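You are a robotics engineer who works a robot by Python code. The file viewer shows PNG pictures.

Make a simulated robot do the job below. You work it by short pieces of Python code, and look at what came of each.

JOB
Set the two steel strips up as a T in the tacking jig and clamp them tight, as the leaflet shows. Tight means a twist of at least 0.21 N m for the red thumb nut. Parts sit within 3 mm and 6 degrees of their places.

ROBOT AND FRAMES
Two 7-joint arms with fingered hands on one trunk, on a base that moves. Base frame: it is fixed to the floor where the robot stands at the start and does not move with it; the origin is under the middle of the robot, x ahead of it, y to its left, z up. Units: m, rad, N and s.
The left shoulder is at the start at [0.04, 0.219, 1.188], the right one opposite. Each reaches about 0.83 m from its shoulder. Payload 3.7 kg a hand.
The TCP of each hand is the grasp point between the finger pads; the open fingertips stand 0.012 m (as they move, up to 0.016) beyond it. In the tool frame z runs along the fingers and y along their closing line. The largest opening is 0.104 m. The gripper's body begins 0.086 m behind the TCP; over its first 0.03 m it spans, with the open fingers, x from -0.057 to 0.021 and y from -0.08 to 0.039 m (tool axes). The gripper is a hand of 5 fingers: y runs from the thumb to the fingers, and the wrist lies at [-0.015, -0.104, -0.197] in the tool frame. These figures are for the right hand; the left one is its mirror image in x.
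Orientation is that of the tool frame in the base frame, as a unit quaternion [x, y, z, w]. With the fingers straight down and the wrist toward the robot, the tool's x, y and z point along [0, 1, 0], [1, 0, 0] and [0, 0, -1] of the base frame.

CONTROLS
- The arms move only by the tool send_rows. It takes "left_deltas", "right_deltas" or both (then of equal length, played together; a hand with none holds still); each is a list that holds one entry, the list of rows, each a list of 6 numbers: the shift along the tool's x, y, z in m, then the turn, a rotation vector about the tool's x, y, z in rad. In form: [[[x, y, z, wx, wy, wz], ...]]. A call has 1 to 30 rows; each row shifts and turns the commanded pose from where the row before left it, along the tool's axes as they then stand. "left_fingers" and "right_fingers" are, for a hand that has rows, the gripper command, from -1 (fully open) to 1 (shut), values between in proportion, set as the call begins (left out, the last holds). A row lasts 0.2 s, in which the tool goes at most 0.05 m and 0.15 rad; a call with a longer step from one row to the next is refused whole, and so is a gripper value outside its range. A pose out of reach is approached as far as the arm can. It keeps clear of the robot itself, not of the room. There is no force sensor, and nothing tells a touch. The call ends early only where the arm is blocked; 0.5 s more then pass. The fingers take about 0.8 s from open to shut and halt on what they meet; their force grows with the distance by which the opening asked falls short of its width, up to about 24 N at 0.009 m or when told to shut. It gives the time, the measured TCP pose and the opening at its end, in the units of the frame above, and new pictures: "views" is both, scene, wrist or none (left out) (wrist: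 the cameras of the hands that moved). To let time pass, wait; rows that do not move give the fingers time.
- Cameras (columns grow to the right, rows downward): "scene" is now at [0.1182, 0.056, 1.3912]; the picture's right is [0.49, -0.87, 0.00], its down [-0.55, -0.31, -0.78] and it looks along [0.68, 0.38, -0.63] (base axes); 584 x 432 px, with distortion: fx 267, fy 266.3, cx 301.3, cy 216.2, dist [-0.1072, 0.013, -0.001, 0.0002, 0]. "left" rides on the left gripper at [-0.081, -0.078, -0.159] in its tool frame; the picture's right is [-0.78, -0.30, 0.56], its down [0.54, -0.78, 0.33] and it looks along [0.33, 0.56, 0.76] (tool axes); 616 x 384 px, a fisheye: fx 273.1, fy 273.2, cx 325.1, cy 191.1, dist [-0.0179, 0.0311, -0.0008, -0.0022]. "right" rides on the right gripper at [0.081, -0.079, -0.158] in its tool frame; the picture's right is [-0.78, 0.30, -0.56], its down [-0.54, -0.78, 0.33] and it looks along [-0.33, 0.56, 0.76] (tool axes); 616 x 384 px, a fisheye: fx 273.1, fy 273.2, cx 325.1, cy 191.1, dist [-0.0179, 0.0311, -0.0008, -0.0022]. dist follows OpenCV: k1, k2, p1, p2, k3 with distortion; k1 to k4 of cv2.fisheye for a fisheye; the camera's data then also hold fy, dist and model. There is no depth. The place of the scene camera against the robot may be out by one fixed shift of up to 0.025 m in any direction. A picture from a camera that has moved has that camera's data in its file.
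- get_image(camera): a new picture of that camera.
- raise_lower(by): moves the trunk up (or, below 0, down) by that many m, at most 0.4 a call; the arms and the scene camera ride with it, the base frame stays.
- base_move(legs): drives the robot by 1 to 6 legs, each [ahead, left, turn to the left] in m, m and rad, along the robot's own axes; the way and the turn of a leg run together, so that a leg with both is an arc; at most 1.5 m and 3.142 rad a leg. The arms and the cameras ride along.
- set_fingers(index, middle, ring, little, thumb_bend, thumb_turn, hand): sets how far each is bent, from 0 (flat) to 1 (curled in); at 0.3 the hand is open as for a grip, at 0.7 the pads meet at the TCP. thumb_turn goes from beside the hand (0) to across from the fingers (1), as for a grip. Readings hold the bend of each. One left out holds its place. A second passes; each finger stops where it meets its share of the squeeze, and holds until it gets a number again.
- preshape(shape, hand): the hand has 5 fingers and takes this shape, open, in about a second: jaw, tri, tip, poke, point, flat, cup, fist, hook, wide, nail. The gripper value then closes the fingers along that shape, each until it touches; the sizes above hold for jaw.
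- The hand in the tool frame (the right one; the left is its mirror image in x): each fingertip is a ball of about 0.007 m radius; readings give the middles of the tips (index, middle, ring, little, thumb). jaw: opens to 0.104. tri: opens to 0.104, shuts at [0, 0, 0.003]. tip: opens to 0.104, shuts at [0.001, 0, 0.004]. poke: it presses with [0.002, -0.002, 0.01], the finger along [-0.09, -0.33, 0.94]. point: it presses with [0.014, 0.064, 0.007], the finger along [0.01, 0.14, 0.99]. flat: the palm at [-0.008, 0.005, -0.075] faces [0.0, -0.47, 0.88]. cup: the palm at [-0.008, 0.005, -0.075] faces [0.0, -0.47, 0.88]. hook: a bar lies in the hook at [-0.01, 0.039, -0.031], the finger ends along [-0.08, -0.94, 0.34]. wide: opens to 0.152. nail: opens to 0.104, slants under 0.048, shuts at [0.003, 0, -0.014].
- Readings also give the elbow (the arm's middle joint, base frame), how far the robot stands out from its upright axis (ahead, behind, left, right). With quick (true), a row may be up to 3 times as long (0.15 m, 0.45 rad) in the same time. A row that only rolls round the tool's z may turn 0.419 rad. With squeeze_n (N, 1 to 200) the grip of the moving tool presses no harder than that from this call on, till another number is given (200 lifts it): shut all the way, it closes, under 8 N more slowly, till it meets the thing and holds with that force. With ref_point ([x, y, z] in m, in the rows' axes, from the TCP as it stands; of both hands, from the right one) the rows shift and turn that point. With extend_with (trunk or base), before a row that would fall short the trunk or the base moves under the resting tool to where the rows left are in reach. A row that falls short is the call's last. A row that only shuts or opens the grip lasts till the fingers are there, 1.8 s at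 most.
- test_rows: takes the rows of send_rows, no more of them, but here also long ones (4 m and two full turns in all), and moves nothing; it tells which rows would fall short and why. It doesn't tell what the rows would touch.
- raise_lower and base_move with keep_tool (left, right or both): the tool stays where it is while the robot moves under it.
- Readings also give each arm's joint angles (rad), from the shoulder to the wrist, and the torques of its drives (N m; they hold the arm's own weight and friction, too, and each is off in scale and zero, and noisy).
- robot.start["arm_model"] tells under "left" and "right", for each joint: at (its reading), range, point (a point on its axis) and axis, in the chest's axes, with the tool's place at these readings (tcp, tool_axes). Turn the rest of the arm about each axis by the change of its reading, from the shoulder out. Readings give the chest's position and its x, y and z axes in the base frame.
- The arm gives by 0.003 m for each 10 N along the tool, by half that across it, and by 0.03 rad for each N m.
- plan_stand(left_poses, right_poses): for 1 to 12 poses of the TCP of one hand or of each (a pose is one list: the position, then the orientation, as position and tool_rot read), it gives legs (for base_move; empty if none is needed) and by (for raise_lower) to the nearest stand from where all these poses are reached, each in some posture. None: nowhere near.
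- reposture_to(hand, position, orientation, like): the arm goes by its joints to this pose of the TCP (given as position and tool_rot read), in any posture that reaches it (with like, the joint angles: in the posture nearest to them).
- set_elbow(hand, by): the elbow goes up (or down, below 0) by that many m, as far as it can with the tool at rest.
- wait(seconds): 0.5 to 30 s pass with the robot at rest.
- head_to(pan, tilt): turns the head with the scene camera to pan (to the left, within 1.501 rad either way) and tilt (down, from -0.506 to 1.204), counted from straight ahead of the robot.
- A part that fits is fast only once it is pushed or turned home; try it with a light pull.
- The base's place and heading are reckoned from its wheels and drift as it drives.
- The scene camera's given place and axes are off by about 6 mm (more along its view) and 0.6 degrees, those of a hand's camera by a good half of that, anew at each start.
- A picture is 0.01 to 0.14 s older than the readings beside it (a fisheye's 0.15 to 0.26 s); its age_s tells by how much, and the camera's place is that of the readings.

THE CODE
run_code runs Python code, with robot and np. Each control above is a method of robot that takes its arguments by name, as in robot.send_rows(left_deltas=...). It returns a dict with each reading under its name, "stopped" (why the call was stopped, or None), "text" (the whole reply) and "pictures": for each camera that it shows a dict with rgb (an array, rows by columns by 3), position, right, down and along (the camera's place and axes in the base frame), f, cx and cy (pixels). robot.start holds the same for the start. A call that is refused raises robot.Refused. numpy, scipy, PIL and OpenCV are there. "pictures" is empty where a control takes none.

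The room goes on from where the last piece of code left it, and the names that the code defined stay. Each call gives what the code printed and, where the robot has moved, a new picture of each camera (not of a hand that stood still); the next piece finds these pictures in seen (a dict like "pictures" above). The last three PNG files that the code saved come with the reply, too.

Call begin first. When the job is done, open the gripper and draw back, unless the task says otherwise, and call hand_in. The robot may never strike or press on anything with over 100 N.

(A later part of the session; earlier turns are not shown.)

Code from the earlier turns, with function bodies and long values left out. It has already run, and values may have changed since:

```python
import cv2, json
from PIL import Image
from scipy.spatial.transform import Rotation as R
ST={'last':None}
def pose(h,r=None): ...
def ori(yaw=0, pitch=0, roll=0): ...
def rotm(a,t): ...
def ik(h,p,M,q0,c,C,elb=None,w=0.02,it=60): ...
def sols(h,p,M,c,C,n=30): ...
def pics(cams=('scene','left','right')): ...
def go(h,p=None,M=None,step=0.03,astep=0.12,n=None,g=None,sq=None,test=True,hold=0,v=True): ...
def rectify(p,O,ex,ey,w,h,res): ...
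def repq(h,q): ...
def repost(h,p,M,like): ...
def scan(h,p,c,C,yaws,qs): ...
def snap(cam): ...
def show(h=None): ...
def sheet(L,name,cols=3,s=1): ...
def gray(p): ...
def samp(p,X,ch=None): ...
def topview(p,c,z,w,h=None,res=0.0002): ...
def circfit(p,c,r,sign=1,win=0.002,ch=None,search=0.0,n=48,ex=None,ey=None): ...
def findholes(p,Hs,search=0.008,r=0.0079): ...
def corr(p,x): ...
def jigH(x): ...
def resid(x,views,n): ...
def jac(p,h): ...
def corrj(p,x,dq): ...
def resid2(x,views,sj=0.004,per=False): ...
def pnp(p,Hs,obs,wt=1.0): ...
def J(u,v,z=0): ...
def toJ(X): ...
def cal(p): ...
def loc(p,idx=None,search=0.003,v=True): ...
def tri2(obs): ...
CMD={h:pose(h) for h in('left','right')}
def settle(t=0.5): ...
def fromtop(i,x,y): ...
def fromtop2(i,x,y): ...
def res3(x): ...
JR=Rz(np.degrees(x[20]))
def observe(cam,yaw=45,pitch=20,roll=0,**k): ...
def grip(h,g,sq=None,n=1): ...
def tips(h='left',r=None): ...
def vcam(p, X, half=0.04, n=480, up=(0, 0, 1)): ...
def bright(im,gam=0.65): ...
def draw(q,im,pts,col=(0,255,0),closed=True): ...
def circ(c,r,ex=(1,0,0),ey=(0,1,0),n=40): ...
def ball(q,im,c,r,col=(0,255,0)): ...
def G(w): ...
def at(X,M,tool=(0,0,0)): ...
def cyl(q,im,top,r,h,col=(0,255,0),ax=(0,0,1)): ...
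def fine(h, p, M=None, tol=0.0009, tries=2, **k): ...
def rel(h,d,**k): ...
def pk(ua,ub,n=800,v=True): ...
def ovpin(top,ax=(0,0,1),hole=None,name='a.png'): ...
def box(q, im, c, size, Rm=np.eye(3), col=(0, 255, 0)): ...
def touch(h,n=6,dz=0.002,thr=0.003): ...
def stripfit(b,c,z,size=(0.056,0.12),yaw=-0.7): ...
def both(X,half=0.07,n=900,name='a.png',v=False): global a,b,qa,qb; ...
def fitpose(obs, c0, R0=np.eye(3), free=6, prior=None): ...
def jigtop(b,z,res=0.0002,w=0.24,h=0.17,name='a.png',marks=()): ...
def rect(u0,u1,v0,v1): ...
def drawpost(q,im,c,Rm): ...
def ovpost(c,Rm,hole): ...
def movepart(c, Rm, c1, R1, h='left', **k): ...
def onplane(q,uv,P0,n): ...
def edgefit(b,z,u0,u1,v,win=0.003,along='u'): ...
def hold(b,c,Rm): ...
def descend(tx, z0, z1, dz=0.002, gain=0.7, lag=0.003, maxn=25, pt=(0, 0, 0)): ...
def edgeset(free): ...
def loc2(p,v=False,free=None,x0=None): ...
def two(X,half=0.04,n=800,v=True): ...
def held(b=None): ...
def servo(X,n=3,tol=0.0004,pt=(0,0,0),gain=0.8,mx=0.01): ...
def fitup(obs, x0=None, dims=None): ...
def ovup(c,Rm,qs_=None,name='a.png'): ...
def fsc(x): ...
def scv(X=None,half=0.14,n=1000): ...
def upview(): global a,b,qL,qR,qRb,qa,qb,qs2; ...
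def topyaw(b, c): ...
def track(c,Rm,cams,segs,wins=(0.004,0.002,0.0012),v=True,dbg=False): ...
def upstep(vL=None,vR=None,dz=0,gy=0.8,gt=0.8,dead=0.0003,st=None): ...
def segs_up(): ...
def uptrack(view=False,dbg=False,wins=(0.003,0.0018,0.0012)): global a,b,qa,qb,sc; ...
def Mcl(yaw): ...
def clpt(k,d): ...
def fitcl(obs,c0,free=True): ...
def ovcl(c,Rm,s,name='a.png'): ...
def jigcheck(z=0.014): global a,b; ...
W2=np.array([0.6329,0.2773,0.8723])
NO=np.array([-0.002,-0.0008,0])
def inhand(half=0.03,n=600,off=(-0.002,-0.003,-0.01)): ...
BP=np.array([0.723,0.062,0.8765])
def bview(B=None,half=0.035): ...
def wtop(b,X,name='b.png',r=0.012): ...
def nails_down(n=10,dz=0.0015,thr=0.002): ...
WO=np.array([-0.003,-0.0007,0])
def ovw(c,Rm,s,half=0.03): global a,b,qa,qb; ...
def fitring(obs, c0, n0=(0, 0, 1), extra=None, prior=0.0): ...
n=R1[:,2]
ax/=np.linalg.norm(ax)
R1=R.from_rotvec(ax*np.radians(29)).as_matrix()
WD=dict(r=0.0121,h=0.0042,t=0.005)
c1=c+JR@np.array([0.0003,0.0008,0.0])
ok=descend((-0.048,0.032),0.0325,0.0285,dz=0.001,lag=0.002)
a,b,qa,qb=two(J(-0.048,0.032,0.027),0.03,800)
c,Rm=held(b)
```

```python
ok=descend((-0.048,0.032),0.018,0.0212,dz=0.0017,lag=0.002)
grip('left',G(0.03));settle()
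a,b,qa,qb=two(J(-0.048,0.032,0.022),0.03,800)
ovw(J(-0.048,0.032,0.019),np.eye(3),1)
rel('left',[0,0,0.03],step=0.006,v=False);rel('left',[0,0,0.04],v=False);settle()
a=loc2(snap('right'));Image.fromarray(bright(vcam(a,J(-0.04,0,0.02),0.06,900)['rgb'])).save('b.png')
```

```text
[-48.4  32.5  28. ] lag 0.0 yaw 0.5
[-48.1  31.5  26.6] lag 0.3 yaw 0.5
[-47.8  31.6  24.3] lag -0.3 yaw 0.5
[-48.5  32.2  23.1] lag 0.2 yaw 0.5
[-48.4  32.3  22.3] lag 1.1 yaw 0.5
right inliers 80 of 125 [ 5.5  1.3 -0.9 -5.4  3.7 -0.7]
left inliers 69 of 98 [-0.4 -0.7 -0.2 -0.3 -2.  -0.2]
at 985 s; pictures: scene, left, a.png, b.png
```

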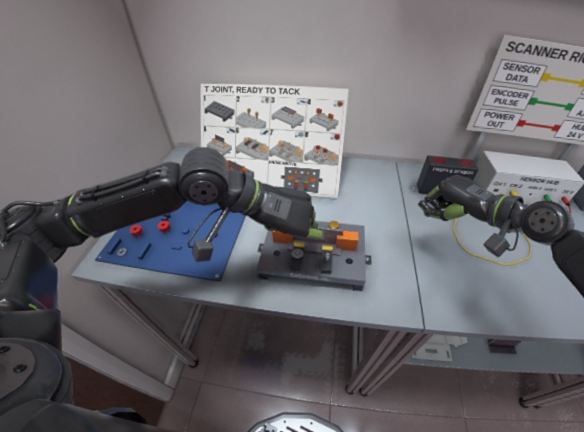

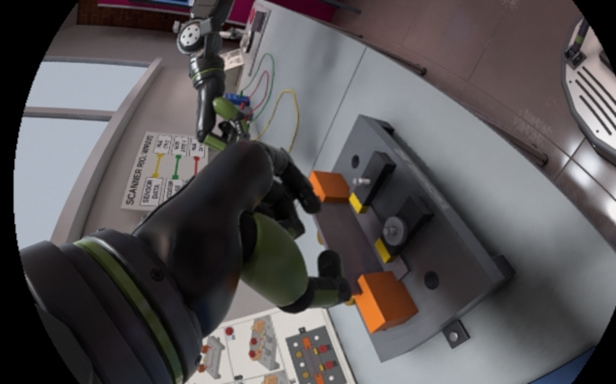

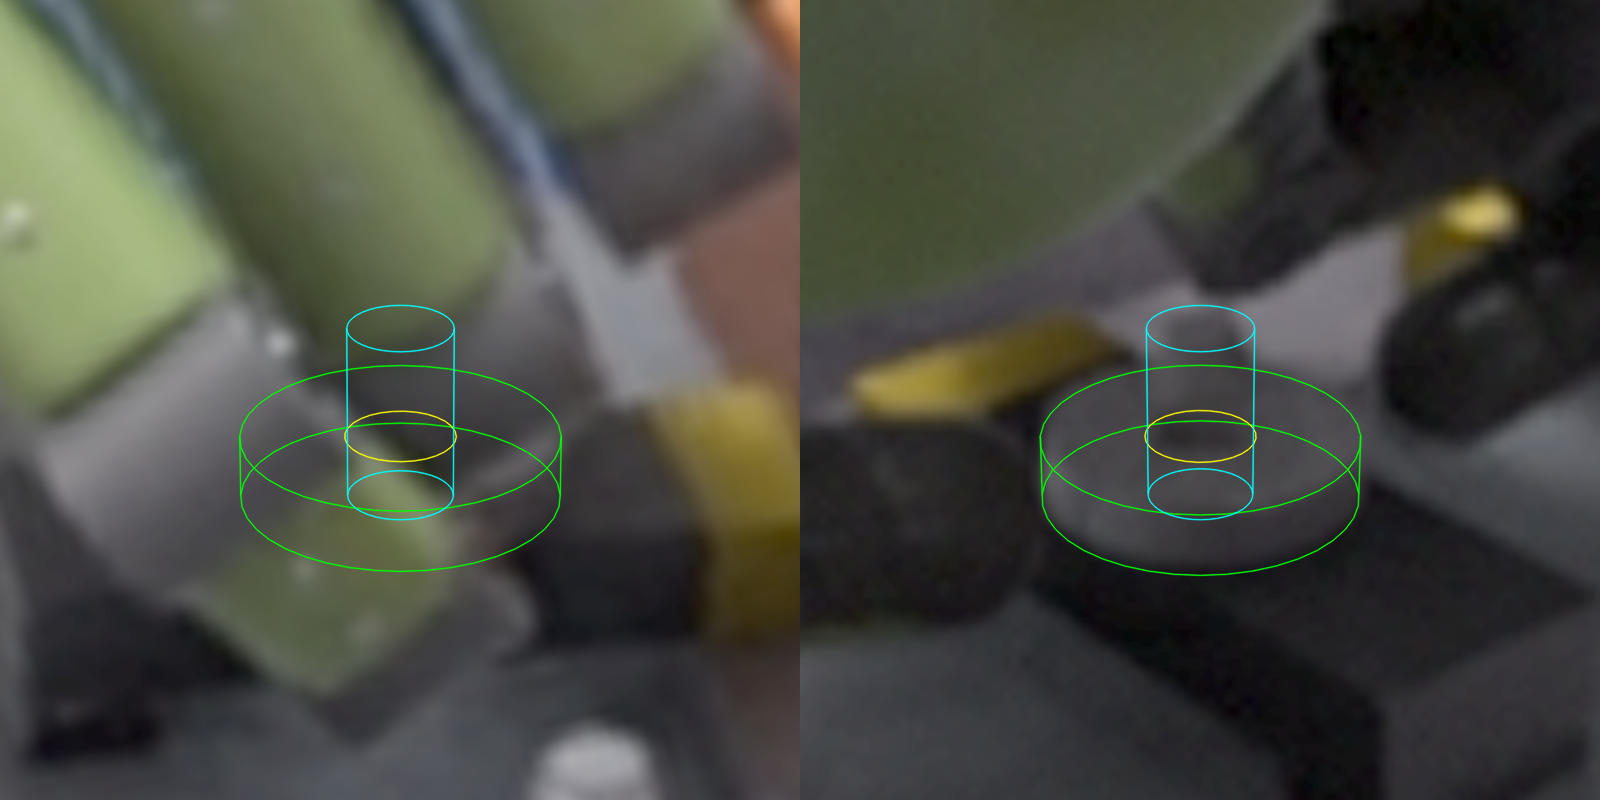

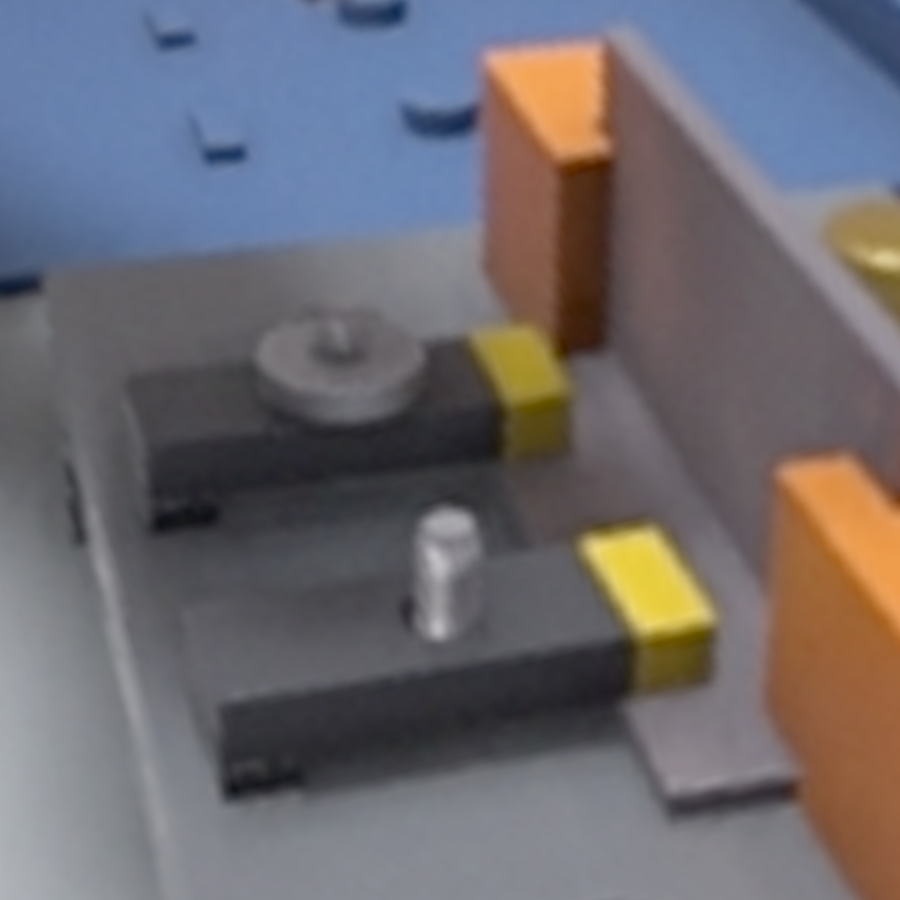

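```python
grip('left',G(0.034))
go('left',[0.66,0.0,1.0],ori(-60));go('left',[0.65,0.18,0.97],ori(0))
Mw=ori(15)
ok=go('left',np.r_[(W2-Mw@NO)[:2],0.93],Mw)
if ok:
    fine('left',np.r_[(W2-Mw@NO)[:2],0.88],Mw,step=0.015);settle();b=cal(snap('left'))
    im=bright(topview(b,W2[:2]+[0.02,0],0.874,0.12,0.14,0.00012));cv2.circle(im,(500,750),100,(0,255,0),1);Image.fromarray(im).save('b.png')
```

```text
l p [ 0.6642 -0.0004  0.9979] err [ 4.2 -0.4 -2.1] [-0.4  0.2  0.4] w 0.0337 q [ 0.85  1.55 -0.81  2.02  1.78 -0.99 -0.34] elb [0.39 0.28 1.19]
l p [0.6535 0.1798 0.9686] err [ 3.5 -0.2 -1.4] [-0.2  0.1  0.3] w 0.0337 q [ 0.77  2.   -1.11  2.1   1.24 -0.63  0.75] elb [0.29 0.29 1.28]
l p [0.6368 0.2774 0.9296] err [ 3.7 -2.  -0.4] [-0.3  0.2  0.2] w 0.0337 q [ 0.77  2.05 -1.33  1.95  1.14 -0.48  0.92] elb [0.28 0.29 1.28]
l at [0.6328 0.2787 0.8806] err [-0.3 -0.7  0.6] bias [-2.6  0.5  1.3] w 0.0337
at 995 s; pictures: scene, left, b.png
```

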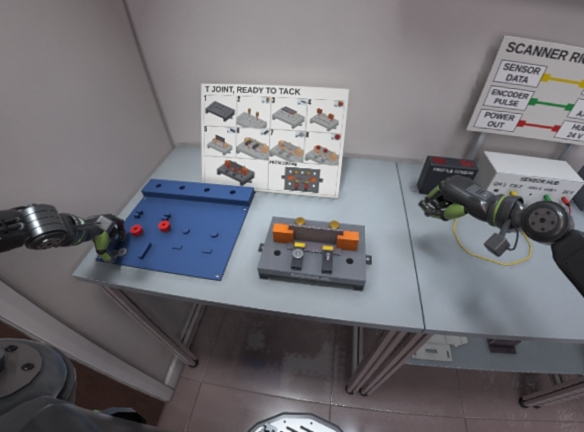

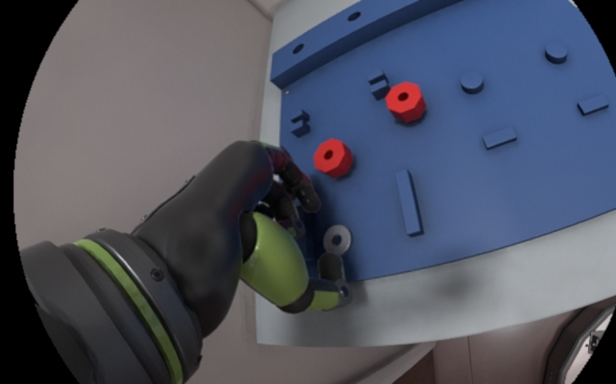

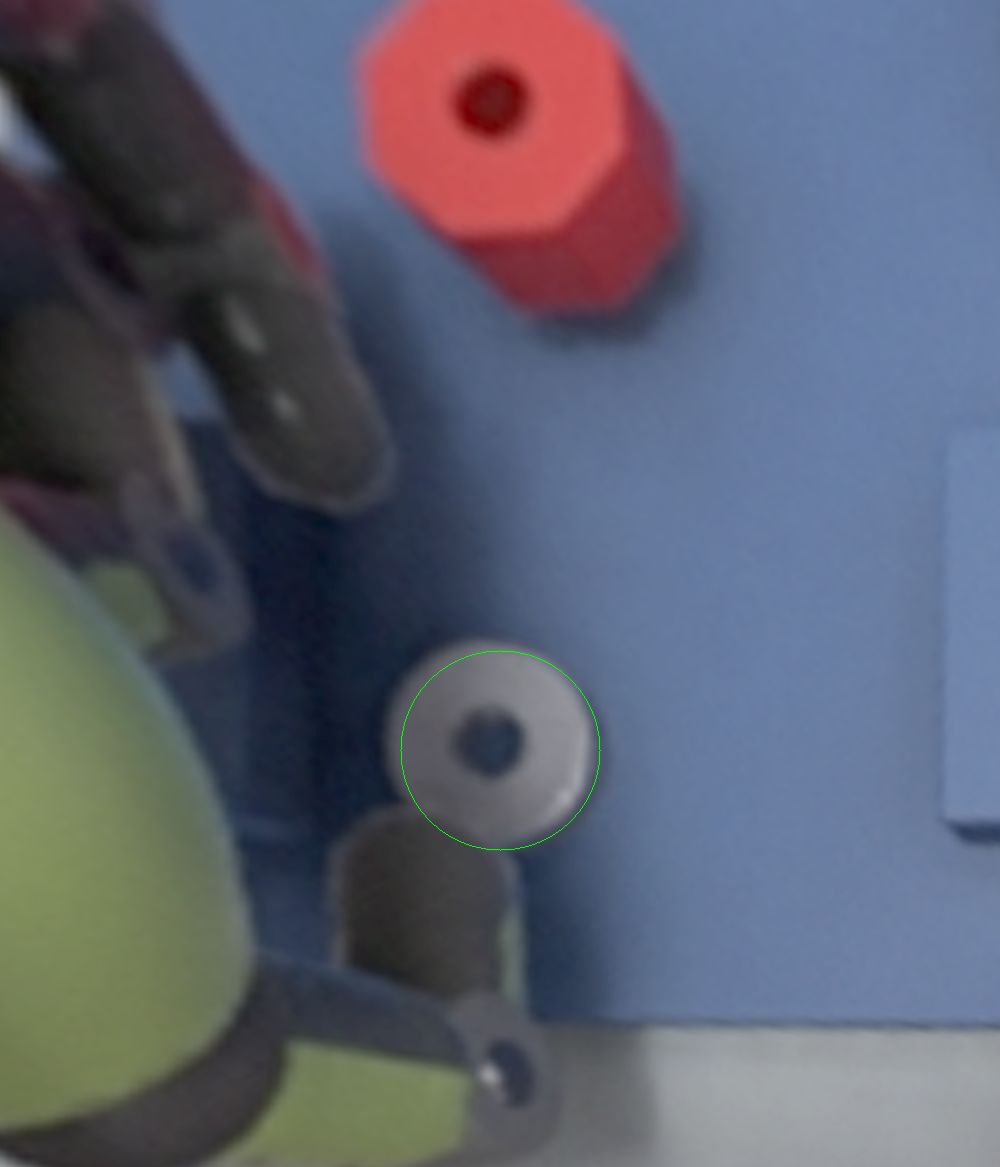

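```python
W2=np.array([0.6336,0.2782,0.875])
fine('left',np.r_[(W2-Mw@NO)[:2],0.866],Mw,step=0.006)
nails_down(7)
ims=[inhand(0.04)]
rel('left',[0,0,0.0012],v=False,test=False)
r=grip('left',1,sq=5);r=settle();print(r['left_grip_width'],np.round(np.array(r['left_fingertips'])[[0,4]].ravel()*1000,1));ims.append(inhand(0.04))
rel('left',[0,0,0.016],step=0.008,test=False);r=settle();print(r['left_grip_width']);ims.append(inhand(0.04))
sheet(ims,'a.png',3)
```

```text
l at [0.634  0.2801 0.8655] err [ 0.2 -0.3 -0.5] bias [-2.6  0.5  1.3] w 0.0337
[0.6351 0.2807 0.864 ] -0.0 [1.91, 9.65, 5.1]
[0.6335 0.2804 0.863 ] 0.5 [1.64, 9.31, 4.74]
[0.6343 0.28   0.8614] 0.4 [2.13, 9.91, 5.11]
[0.6343 0.2807 0.8599] 0.4 [2.19, 9.45, 5.12]
[0.634  0.281  0.8597] 1.7 [1.29, 9.32, 3.88]
[0.6343 0.2815 0.8596] 3.1 [0.15, 8.13, 3.56]
0.0181 [ -2.8  16.7 -13.9  -2.3 -17.7 -15.2]
l p [0.6334 0.2812 0.8744] err [ 2.2  0.3 -1.1] [-0.2  0.2  0.2] w 0.0174 q [ 0.83  1.95 -1.5   1.89  0.88 -0.42  1.12] elb [0.3  0.3  1.25]
0.0174
at 1006 s; pictures: scene, left, a.png
```

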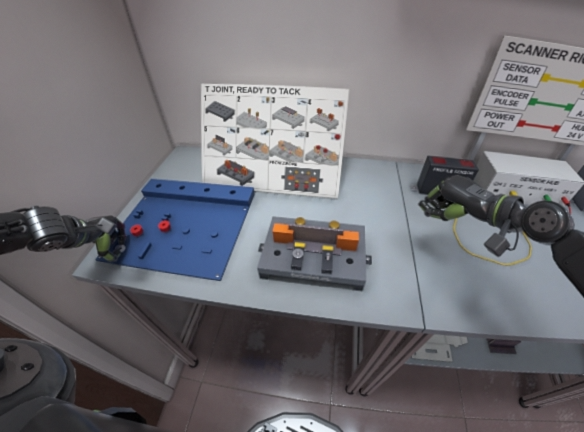

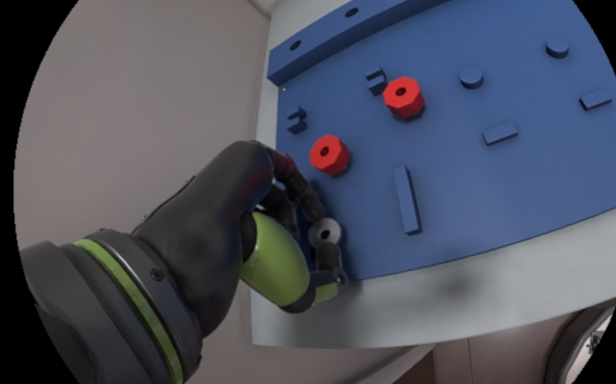

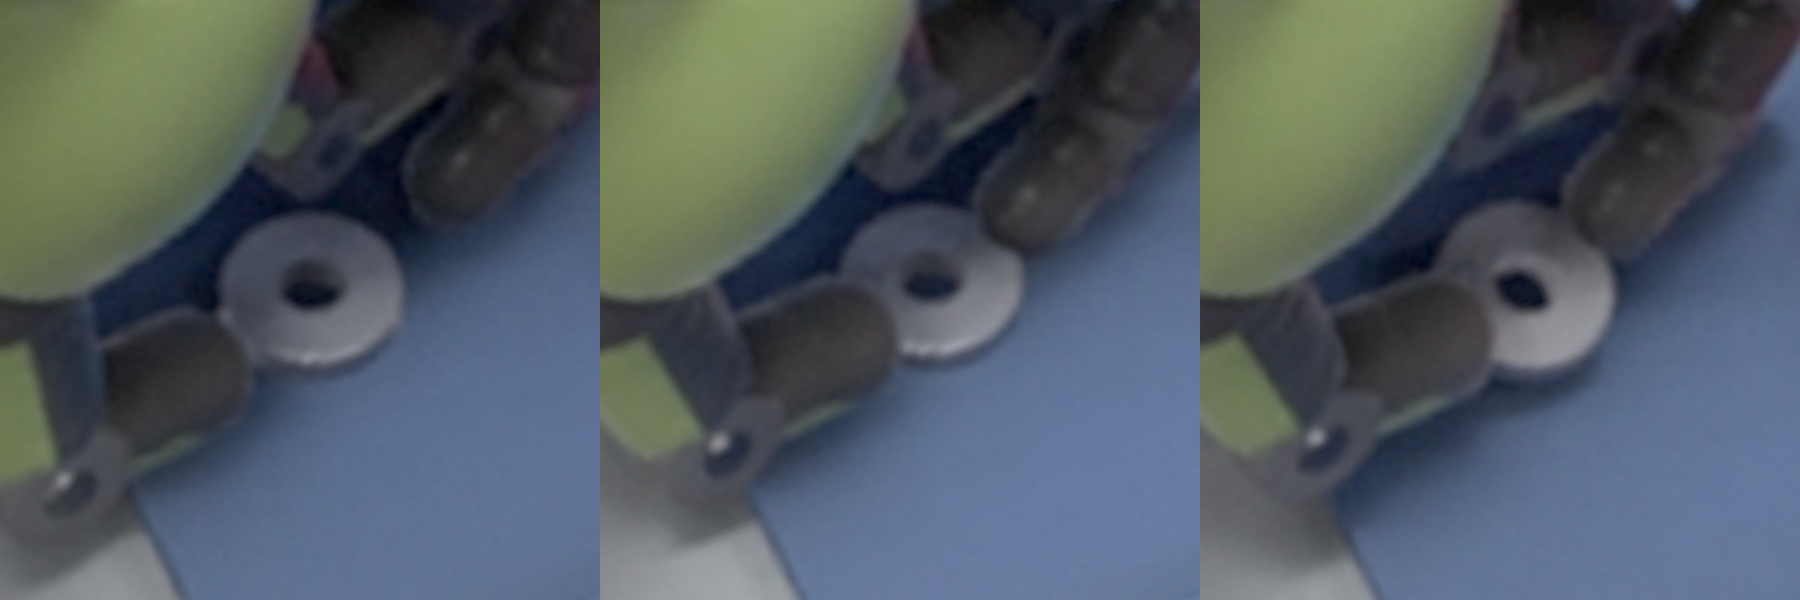

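```python
import inspect
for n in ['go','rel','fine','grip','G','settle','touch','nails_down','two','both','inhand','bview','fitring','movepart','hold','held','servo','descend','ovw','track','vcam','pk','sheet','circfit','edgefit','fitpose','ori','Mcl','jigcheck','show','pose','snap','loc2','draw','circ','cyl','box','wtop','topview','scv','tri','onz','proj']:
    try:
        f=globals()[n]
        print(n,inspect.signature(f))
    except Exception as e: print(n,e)
show('left')
print(BP,WO,NO,WD)
```

```text
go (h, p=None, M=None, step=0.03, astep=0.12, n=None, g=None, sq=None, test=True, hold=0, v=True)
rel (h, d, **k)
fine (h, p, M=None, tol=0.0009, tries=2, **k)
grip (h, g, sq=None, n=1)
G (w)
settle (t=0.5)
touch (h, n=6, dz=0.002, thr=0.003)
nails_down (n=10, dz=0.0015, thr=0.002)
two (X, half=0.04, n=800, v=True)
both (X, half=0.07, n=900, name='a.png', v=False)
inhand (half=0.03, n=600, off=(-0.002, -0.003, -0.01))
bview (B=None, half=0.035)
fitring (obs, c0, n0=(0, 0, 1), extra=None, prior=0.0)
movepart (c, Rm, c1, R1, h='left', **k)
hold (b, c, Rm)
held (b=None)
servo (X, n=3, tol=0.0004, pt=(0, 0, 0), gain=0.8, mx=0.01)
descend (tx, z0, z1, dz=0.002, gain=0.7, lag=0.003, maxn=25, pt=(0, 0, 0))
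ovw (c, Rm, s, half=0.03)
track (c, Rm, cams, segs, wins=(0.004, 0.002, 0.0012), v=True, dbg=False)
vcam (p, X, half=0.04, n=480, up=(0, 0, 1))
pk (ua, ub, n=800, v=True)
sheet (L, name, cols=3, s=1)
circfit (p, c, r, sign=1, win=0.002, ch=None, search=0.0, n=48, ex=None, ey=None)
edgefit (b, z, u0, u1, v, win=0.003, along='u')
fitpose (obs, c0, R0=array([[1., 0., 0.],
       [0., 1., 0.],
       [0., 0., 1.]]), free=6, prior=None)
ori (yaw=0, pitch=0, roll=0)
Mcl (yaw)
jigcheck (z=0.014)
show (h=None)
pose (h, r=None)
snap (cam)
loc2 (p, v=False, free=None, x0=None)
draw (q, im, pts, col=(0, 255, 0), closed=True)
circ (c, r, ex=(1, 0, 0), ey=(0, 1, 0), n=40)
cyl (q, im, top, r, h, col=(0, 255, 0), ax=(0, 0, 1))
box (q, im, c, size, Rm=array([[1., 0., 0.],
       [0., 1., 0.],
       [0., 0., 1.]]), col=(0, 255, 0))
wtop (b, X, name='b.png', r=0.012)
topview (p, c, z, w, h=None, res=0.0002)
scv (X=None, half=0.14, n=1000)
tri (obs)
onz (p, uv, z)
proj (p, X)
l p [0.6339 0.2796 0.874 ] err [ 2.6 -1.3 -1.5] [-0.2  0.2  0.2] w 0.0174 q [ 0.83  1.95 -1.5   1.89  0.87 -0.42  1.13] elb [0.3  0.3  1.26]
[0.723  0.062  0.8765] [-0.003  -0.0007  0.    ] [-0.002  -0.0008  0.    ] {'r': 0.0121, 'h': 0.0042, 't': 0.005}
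at 1006 s; pictures: none, as the robot has not moved
```

```python
p,M=CMD['left']
go('left',p+np.array([0,0,0.035]),M,step=0.008)
inhand()
```

```text
l p [0.6335 0.2811 0.9087] err [ 2.3  0.2 -1.8] [-0.2  0.2  0.2] w 0.0167 q [ 0.79  2.02 -1.39  1.93  1.06 -0.45  0.97] elb [0.29 0.29 1.27]
at 1008 s; pictures: scene, left
```

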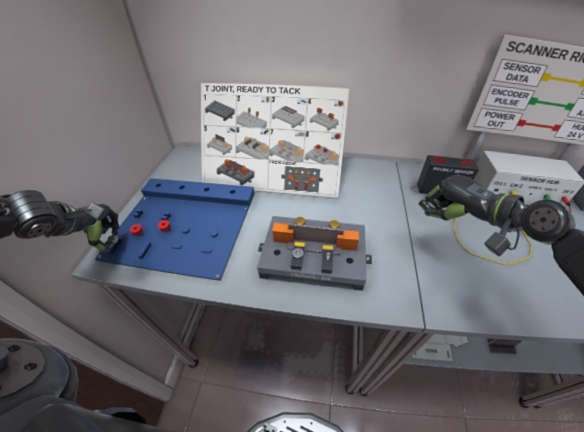

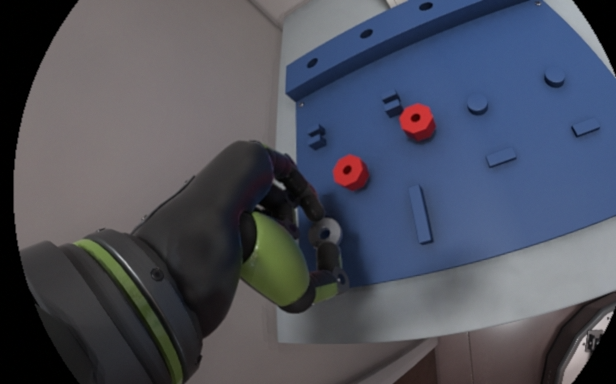

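```python
Image.fromarray(inhand()).save('a.png')
```

```text
at 1008 s; pictures: a.png
```

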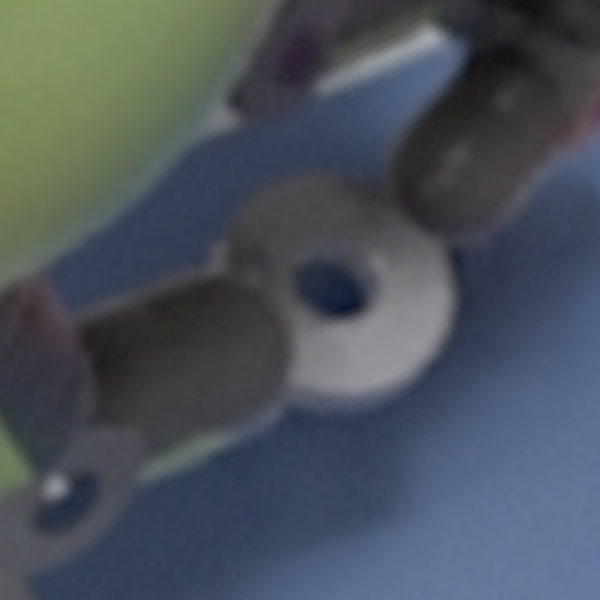

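```python
M=ori(-100)
tgt=BP-M@WO; tgt[2]=0.905
print(tgt)
go('left',tgt,M,step=0.01,astep=0.06)
fine('left',np.r_[tgt[:2],0.882],M,step=0.008)
bview()
Image.fromarray(inhand()).save('b.png')
```

```text
[0.7258 0.0608 0.905 ]
l p [0.7297 0.0613 0.9022] err [ 3.9  0.5 -2.8] [ 0.1 -0.   0.1] w 0.0168 q [ 1.1   1.22 -1.18  1.26  2.08 -1.4  -1.52] elb [0.48 0.23 1.13]
l at [0.7266 0.0614 0.8812] err [ 0.8  0.6 -0.8] bias [-2.6  0.5  1.3] w 0.0168
at 1017 s; pictures: scene, left, a.png, b.png
```

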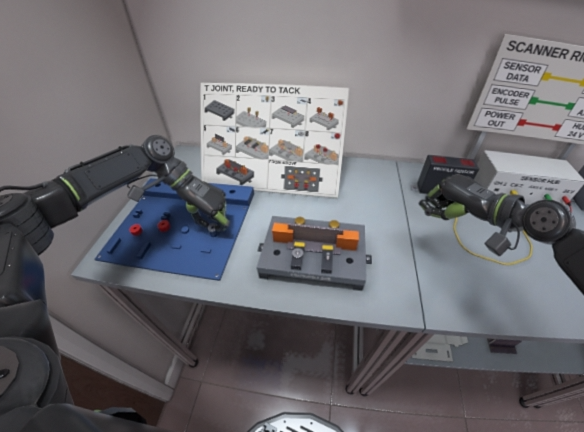

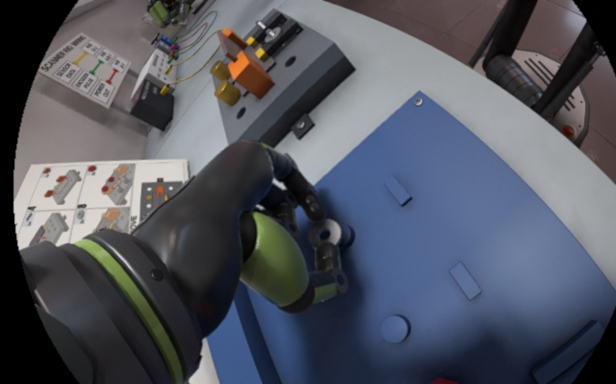

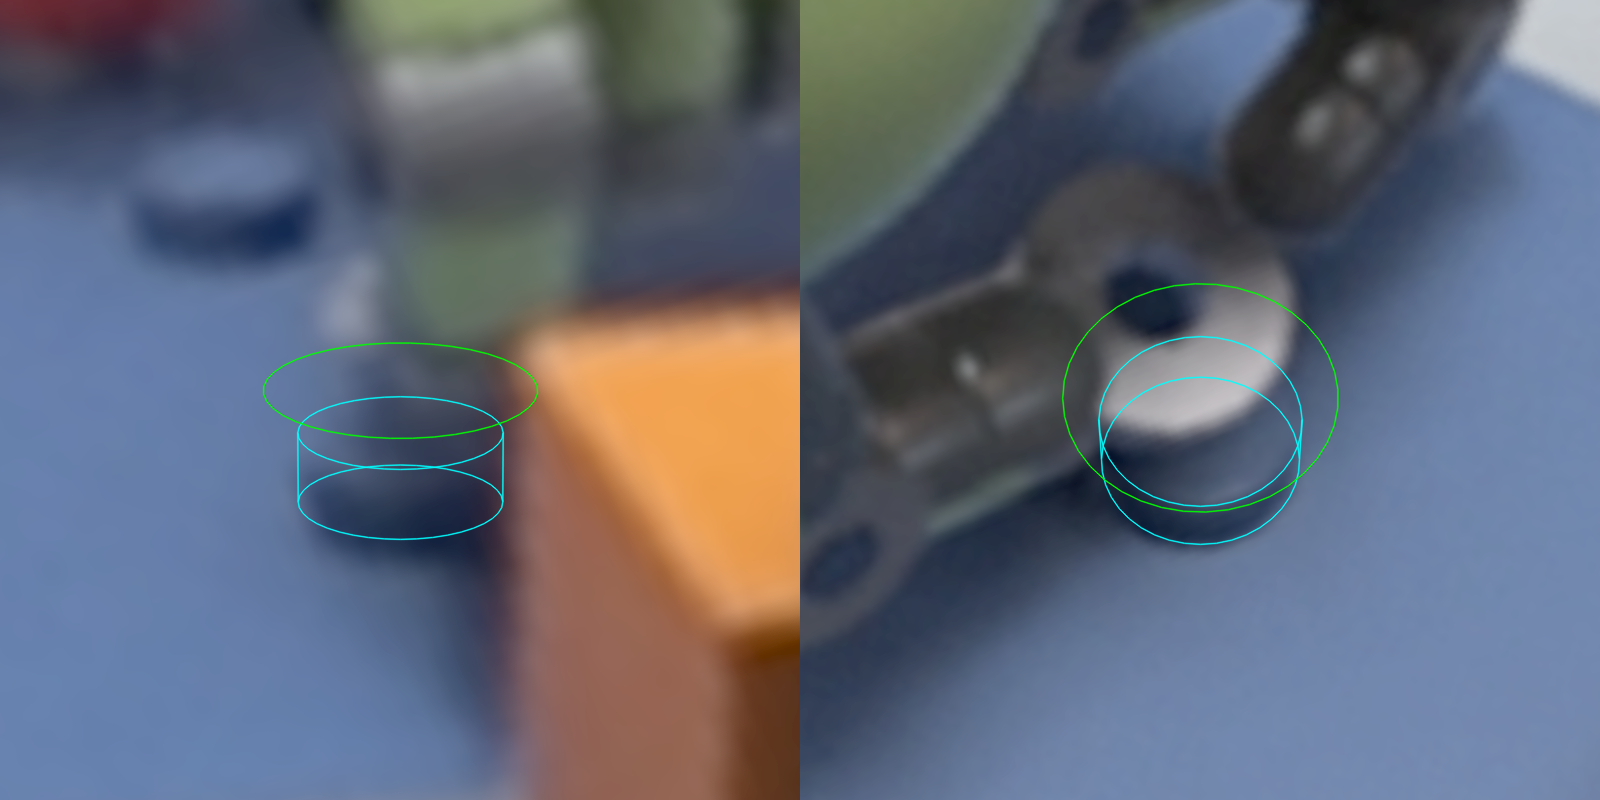

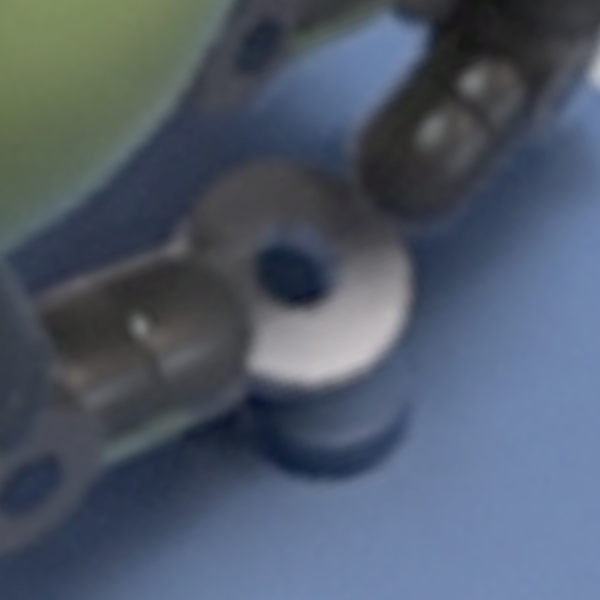

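```python
ims=[]
for i in range(7):
    rel('left',[0,0,-0.002],v=False,test=False);settle();p,_=pose('left');print(np.round(p,4),np.round((p-CMD['left'][0])*1000,1),ST['last']['left_grip_width'])
    if i>=1: ims.append(inhand(0.025,450))
sheet(ims,'b.png',3)
bview()
```

```text
[0.728  0.0624 0.8785] [ 4.8  1.  -2.8] 0.0168
[0.7276 0.0626 0.8767] [ 4.4  1.3 -2.6] 0.0168
[0.7279 0.0613 0.8749] [ 4.7 -0.  -2.4] 0.0168
[0.7267 0.0629 0.8739] [ 3.5  1.6 -1.4] 0.0169
[0.7269 0.0612 0.8702] [ 3.7 -0.2 -3.1] 0.0176
[0.726  0.0617 0.8675] [ 2.8  0.4 -3.8] 0.0177
[0.7262 0.0622 0.869 ] [ 3.   0.9 -0.3] 0.018
at 1024 s; pictures: scene, left, b.png, a.png
```

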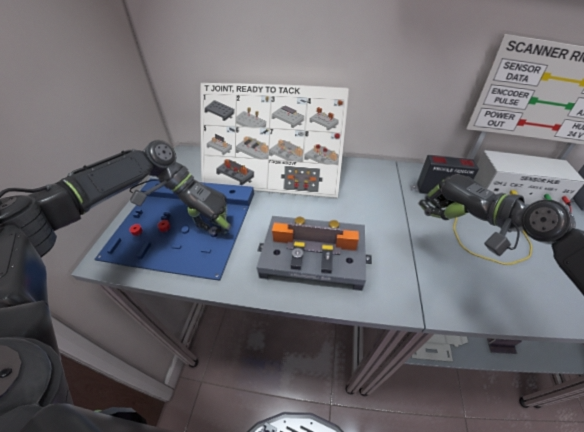

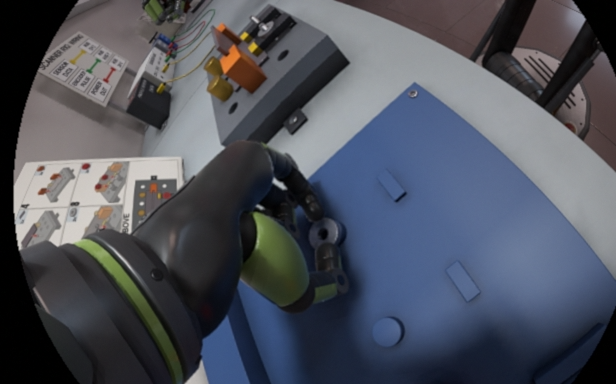

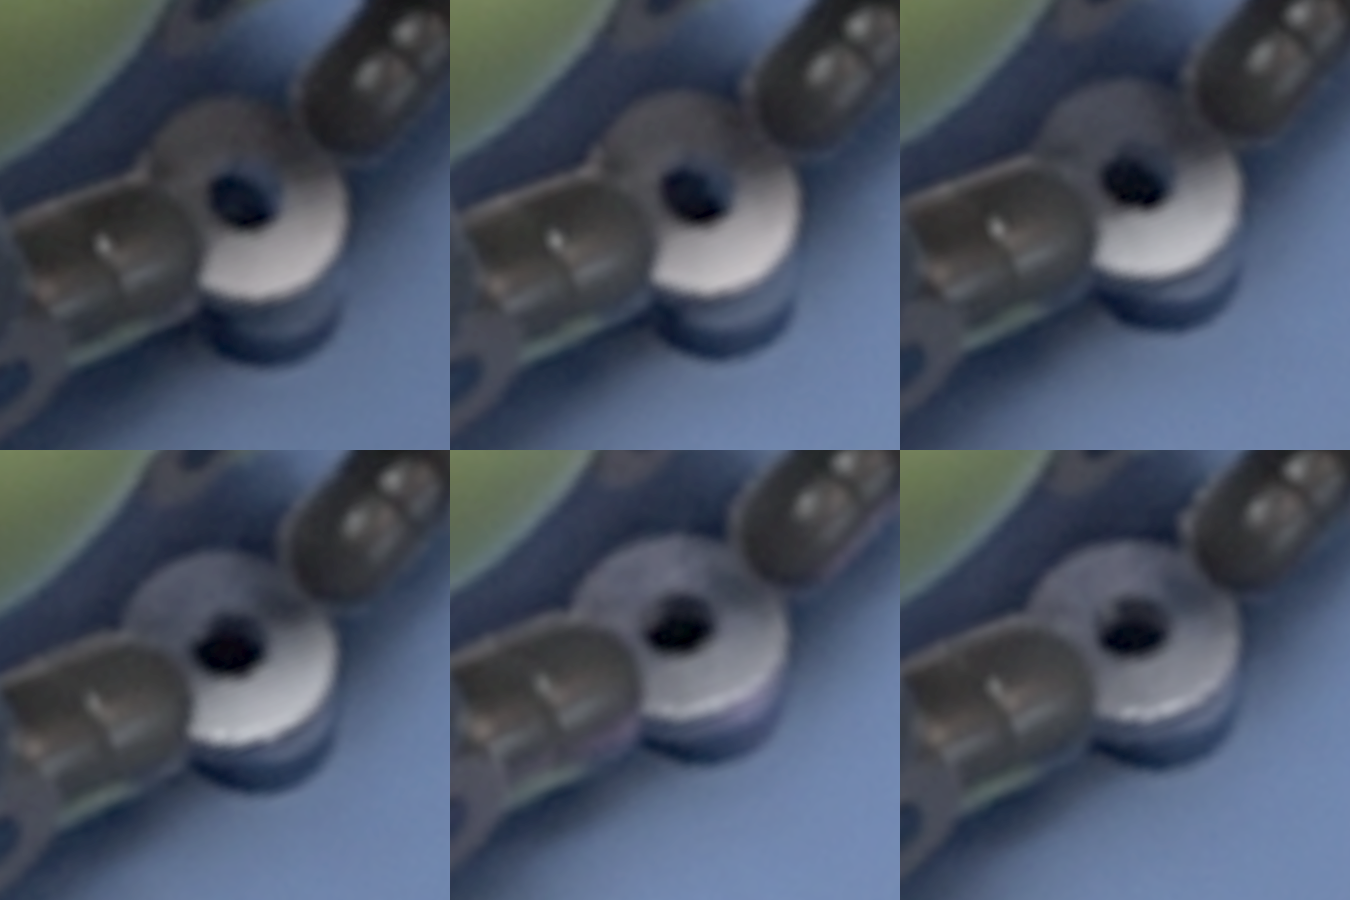

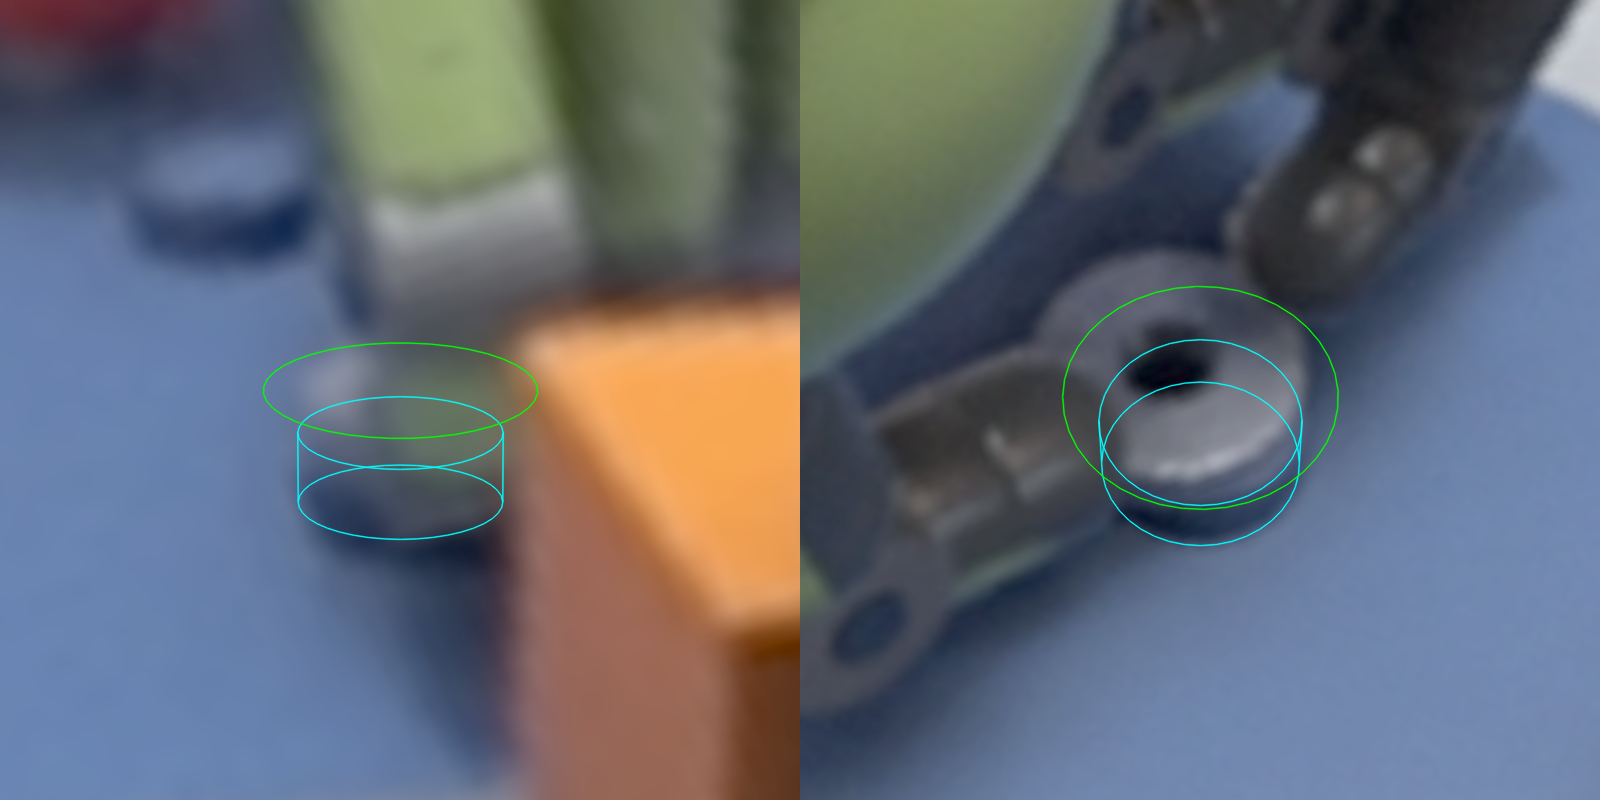

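```python
grip('left',G(0.034),n=2);settle()
show('left')
bview()
w=wtop(b,np.r_[BP[:2],0.8815])
```

```text
l p [0.7267 0.0614 0.8668] err [ 3.5  0.  -2.5] [0.  0.  0.2] w 0.035 q [ 1.06  1.2  -1.24  1.24  2.11 -1.32 -1.58] elb [0.48 0.23 1.13]
at 1026 s; pictures: scene, left, a.png, b.png
```

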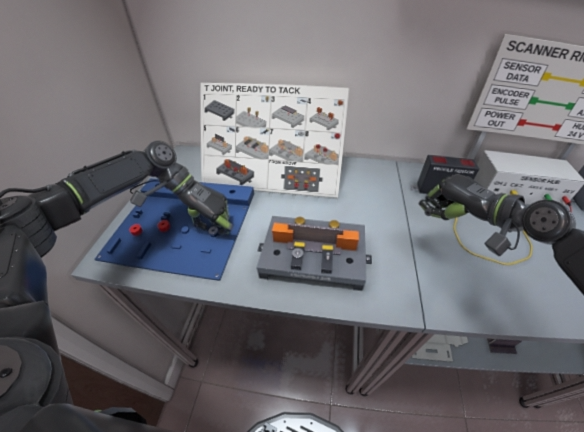

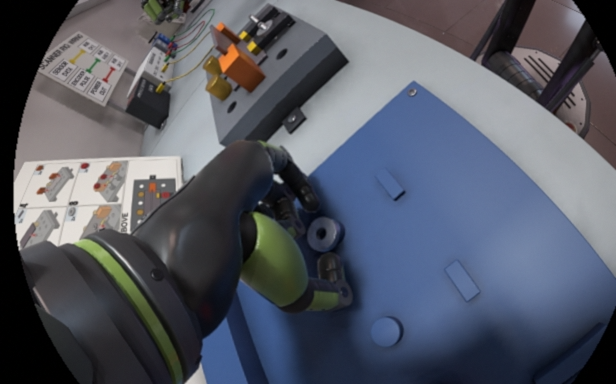

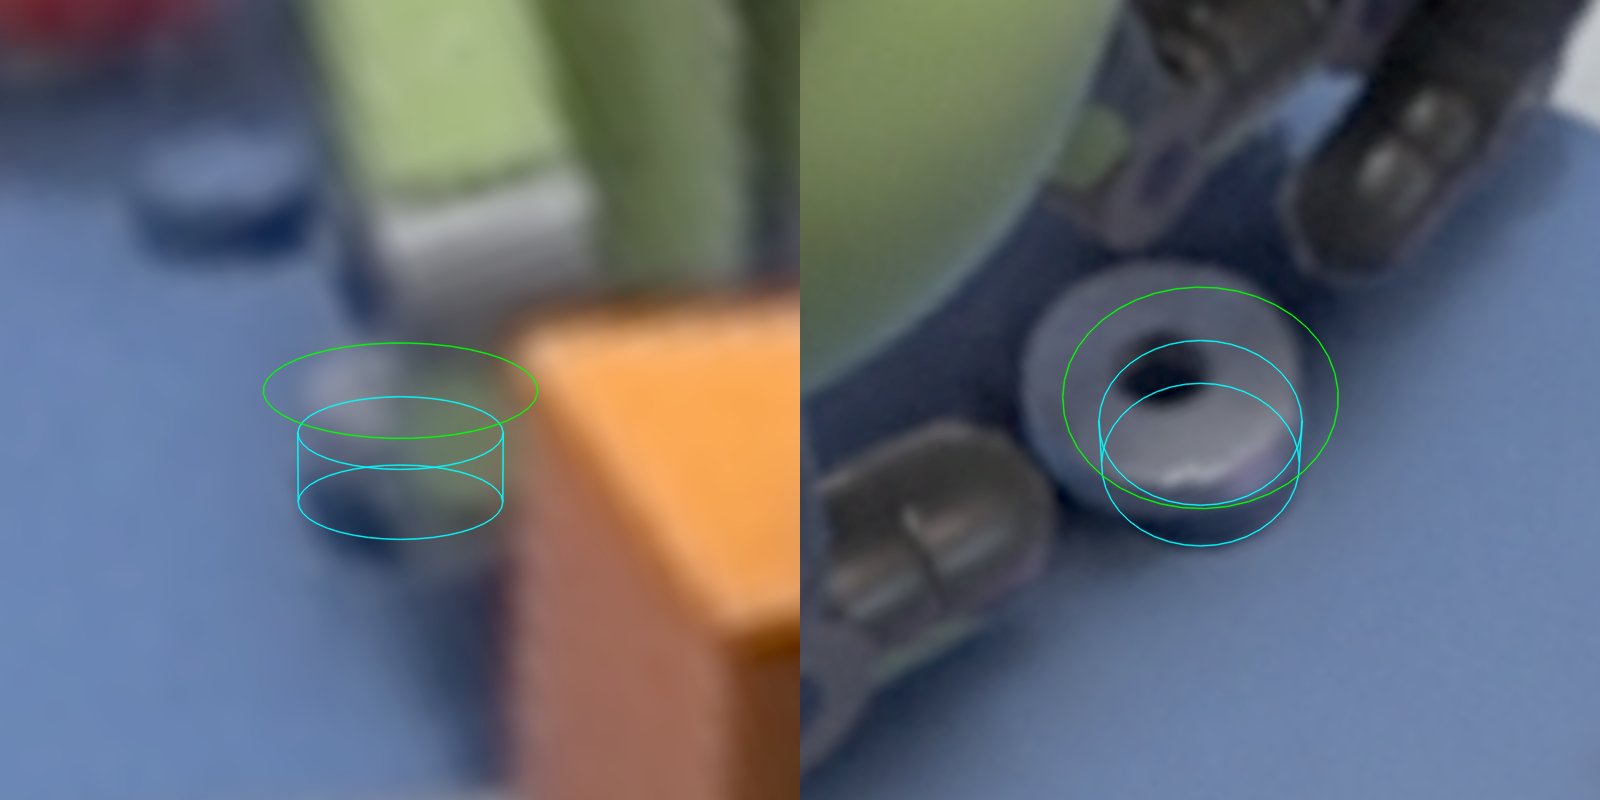

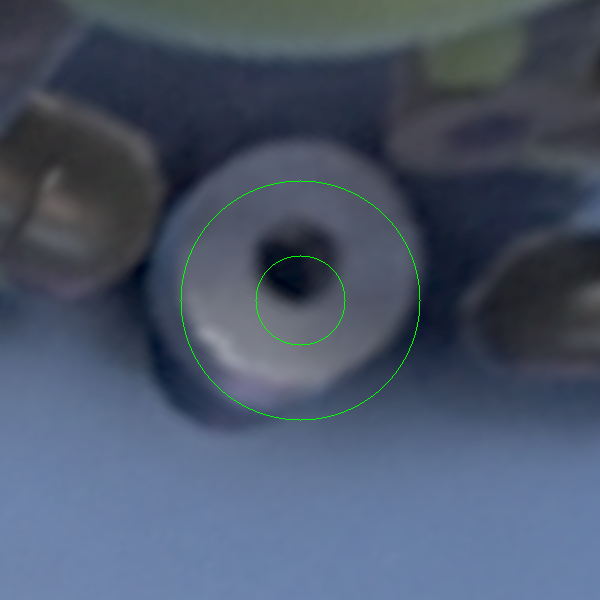

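```python
fine('left',[0.7267,0.0614,0.8625],ori(-100),step=0.002,tol=0.0007)
grip('left',G(0.029),n=2);settle()
print(np.round(np.array(ST['last']['left_fingertips'])*1000,1))
show('left')
b=cal(snap('left'))
p,M=pose('left')
im=wtop(b,np.r_[0.7272,0.062,0.8815],None)
im2=wtop(b,np.r_[0.7272,0.062,0.878],None)
sheet([im,im2],'b.png',2)
```

```text
l at [0.7269 0.0622 0.8629] err [0.2 0.8 0.4] bias [-3.6 -0.5  2.7] w 0.035
[[ -2.2  21.3 -14.5]
 [  8.7  -4.8 -46. ]
 [ 24.9  -7.6 -54.7]
 [ 36.6  -9.3 -62.5]
 [ -1.1 -23.  -15.1]]
l p [0.7261 0.0605 0.8622] err [ 3.1 -0.4 -3. ] [0.  0.  0.2] w 0.029 q [ 1.05  1.2  -1.24  1.24  2.11 -1.32 -1.58] elb [0.48 0.23 1.13]
at 1031 s; pictures: scene, left, b.png
```

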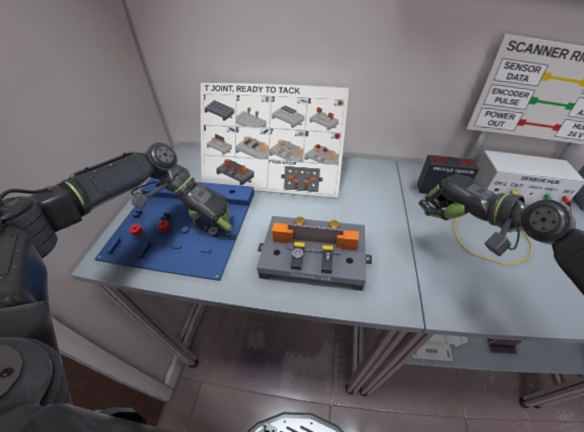

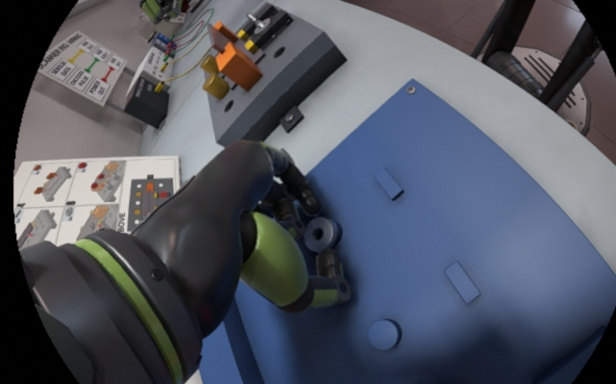

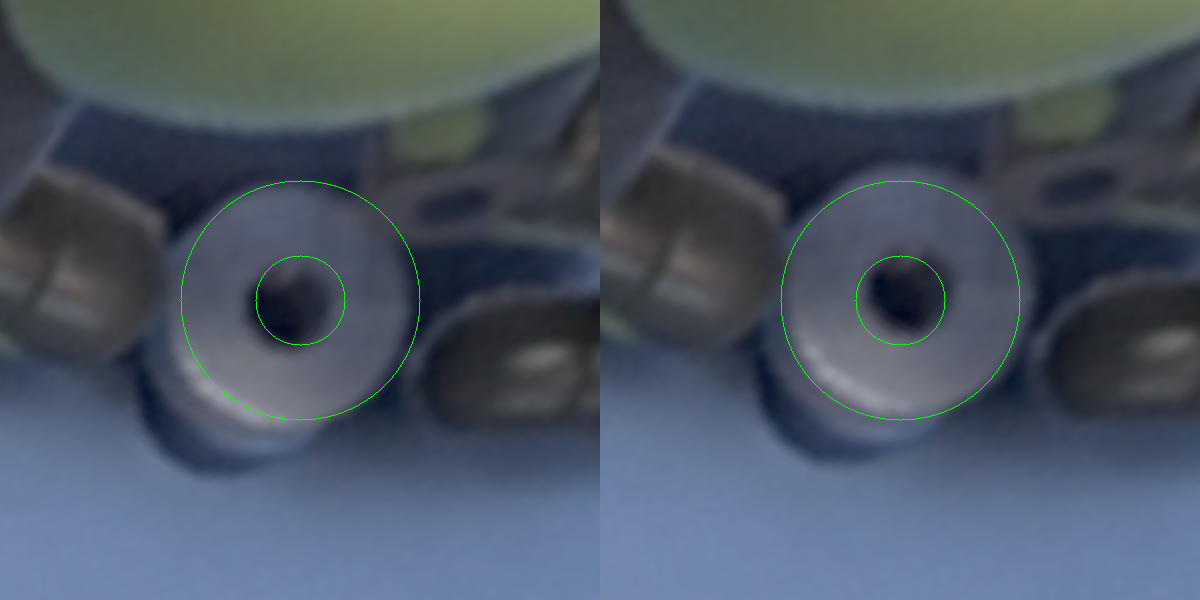

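```python
rel('left',[0.001,0.0005,0.0005],test=False);settle()
grip('left',1,sq=5,n=1);settle()
print(np.round(np.array(ST['last']['left_fingertips'])*1000,1))
show('left')
b=cal(snap('left'))
im=wtop(b,np.r_[0.7272,0.062,0.8815],None)
sheet([im,inhand()],'b.png',2)
```

```text
l p [0.7287 0.0623 0.864 ] err [ 4.6  0.9 -1.7] [0.  0.1 0.2] w 0.029 q [ 1.05  1.2  -1.24  1.23  2.11 -1.32 -1.59] elb [0.48 0.23 1.12]
[[ -3.2  15.  -14.1]
 [  9.6  -4.7 -56. ]
 [ 25.3  -7.2 -61.7]
 [ 35.8  -7.2 -68.5]
 [ -2.3 -17.  -15.1]]
l p [0.7287 0.0623 0.864 ] err [ 4.6  0.9 -1.7] [0.  0.  0.1] w 0.0172 q [ 1.05  1.2  -1.24  1.23  2.11 -1.32 -1.59] elb [0.48 0.23 1.12]
at 1034 s; pictures: scene, left, b.png
```

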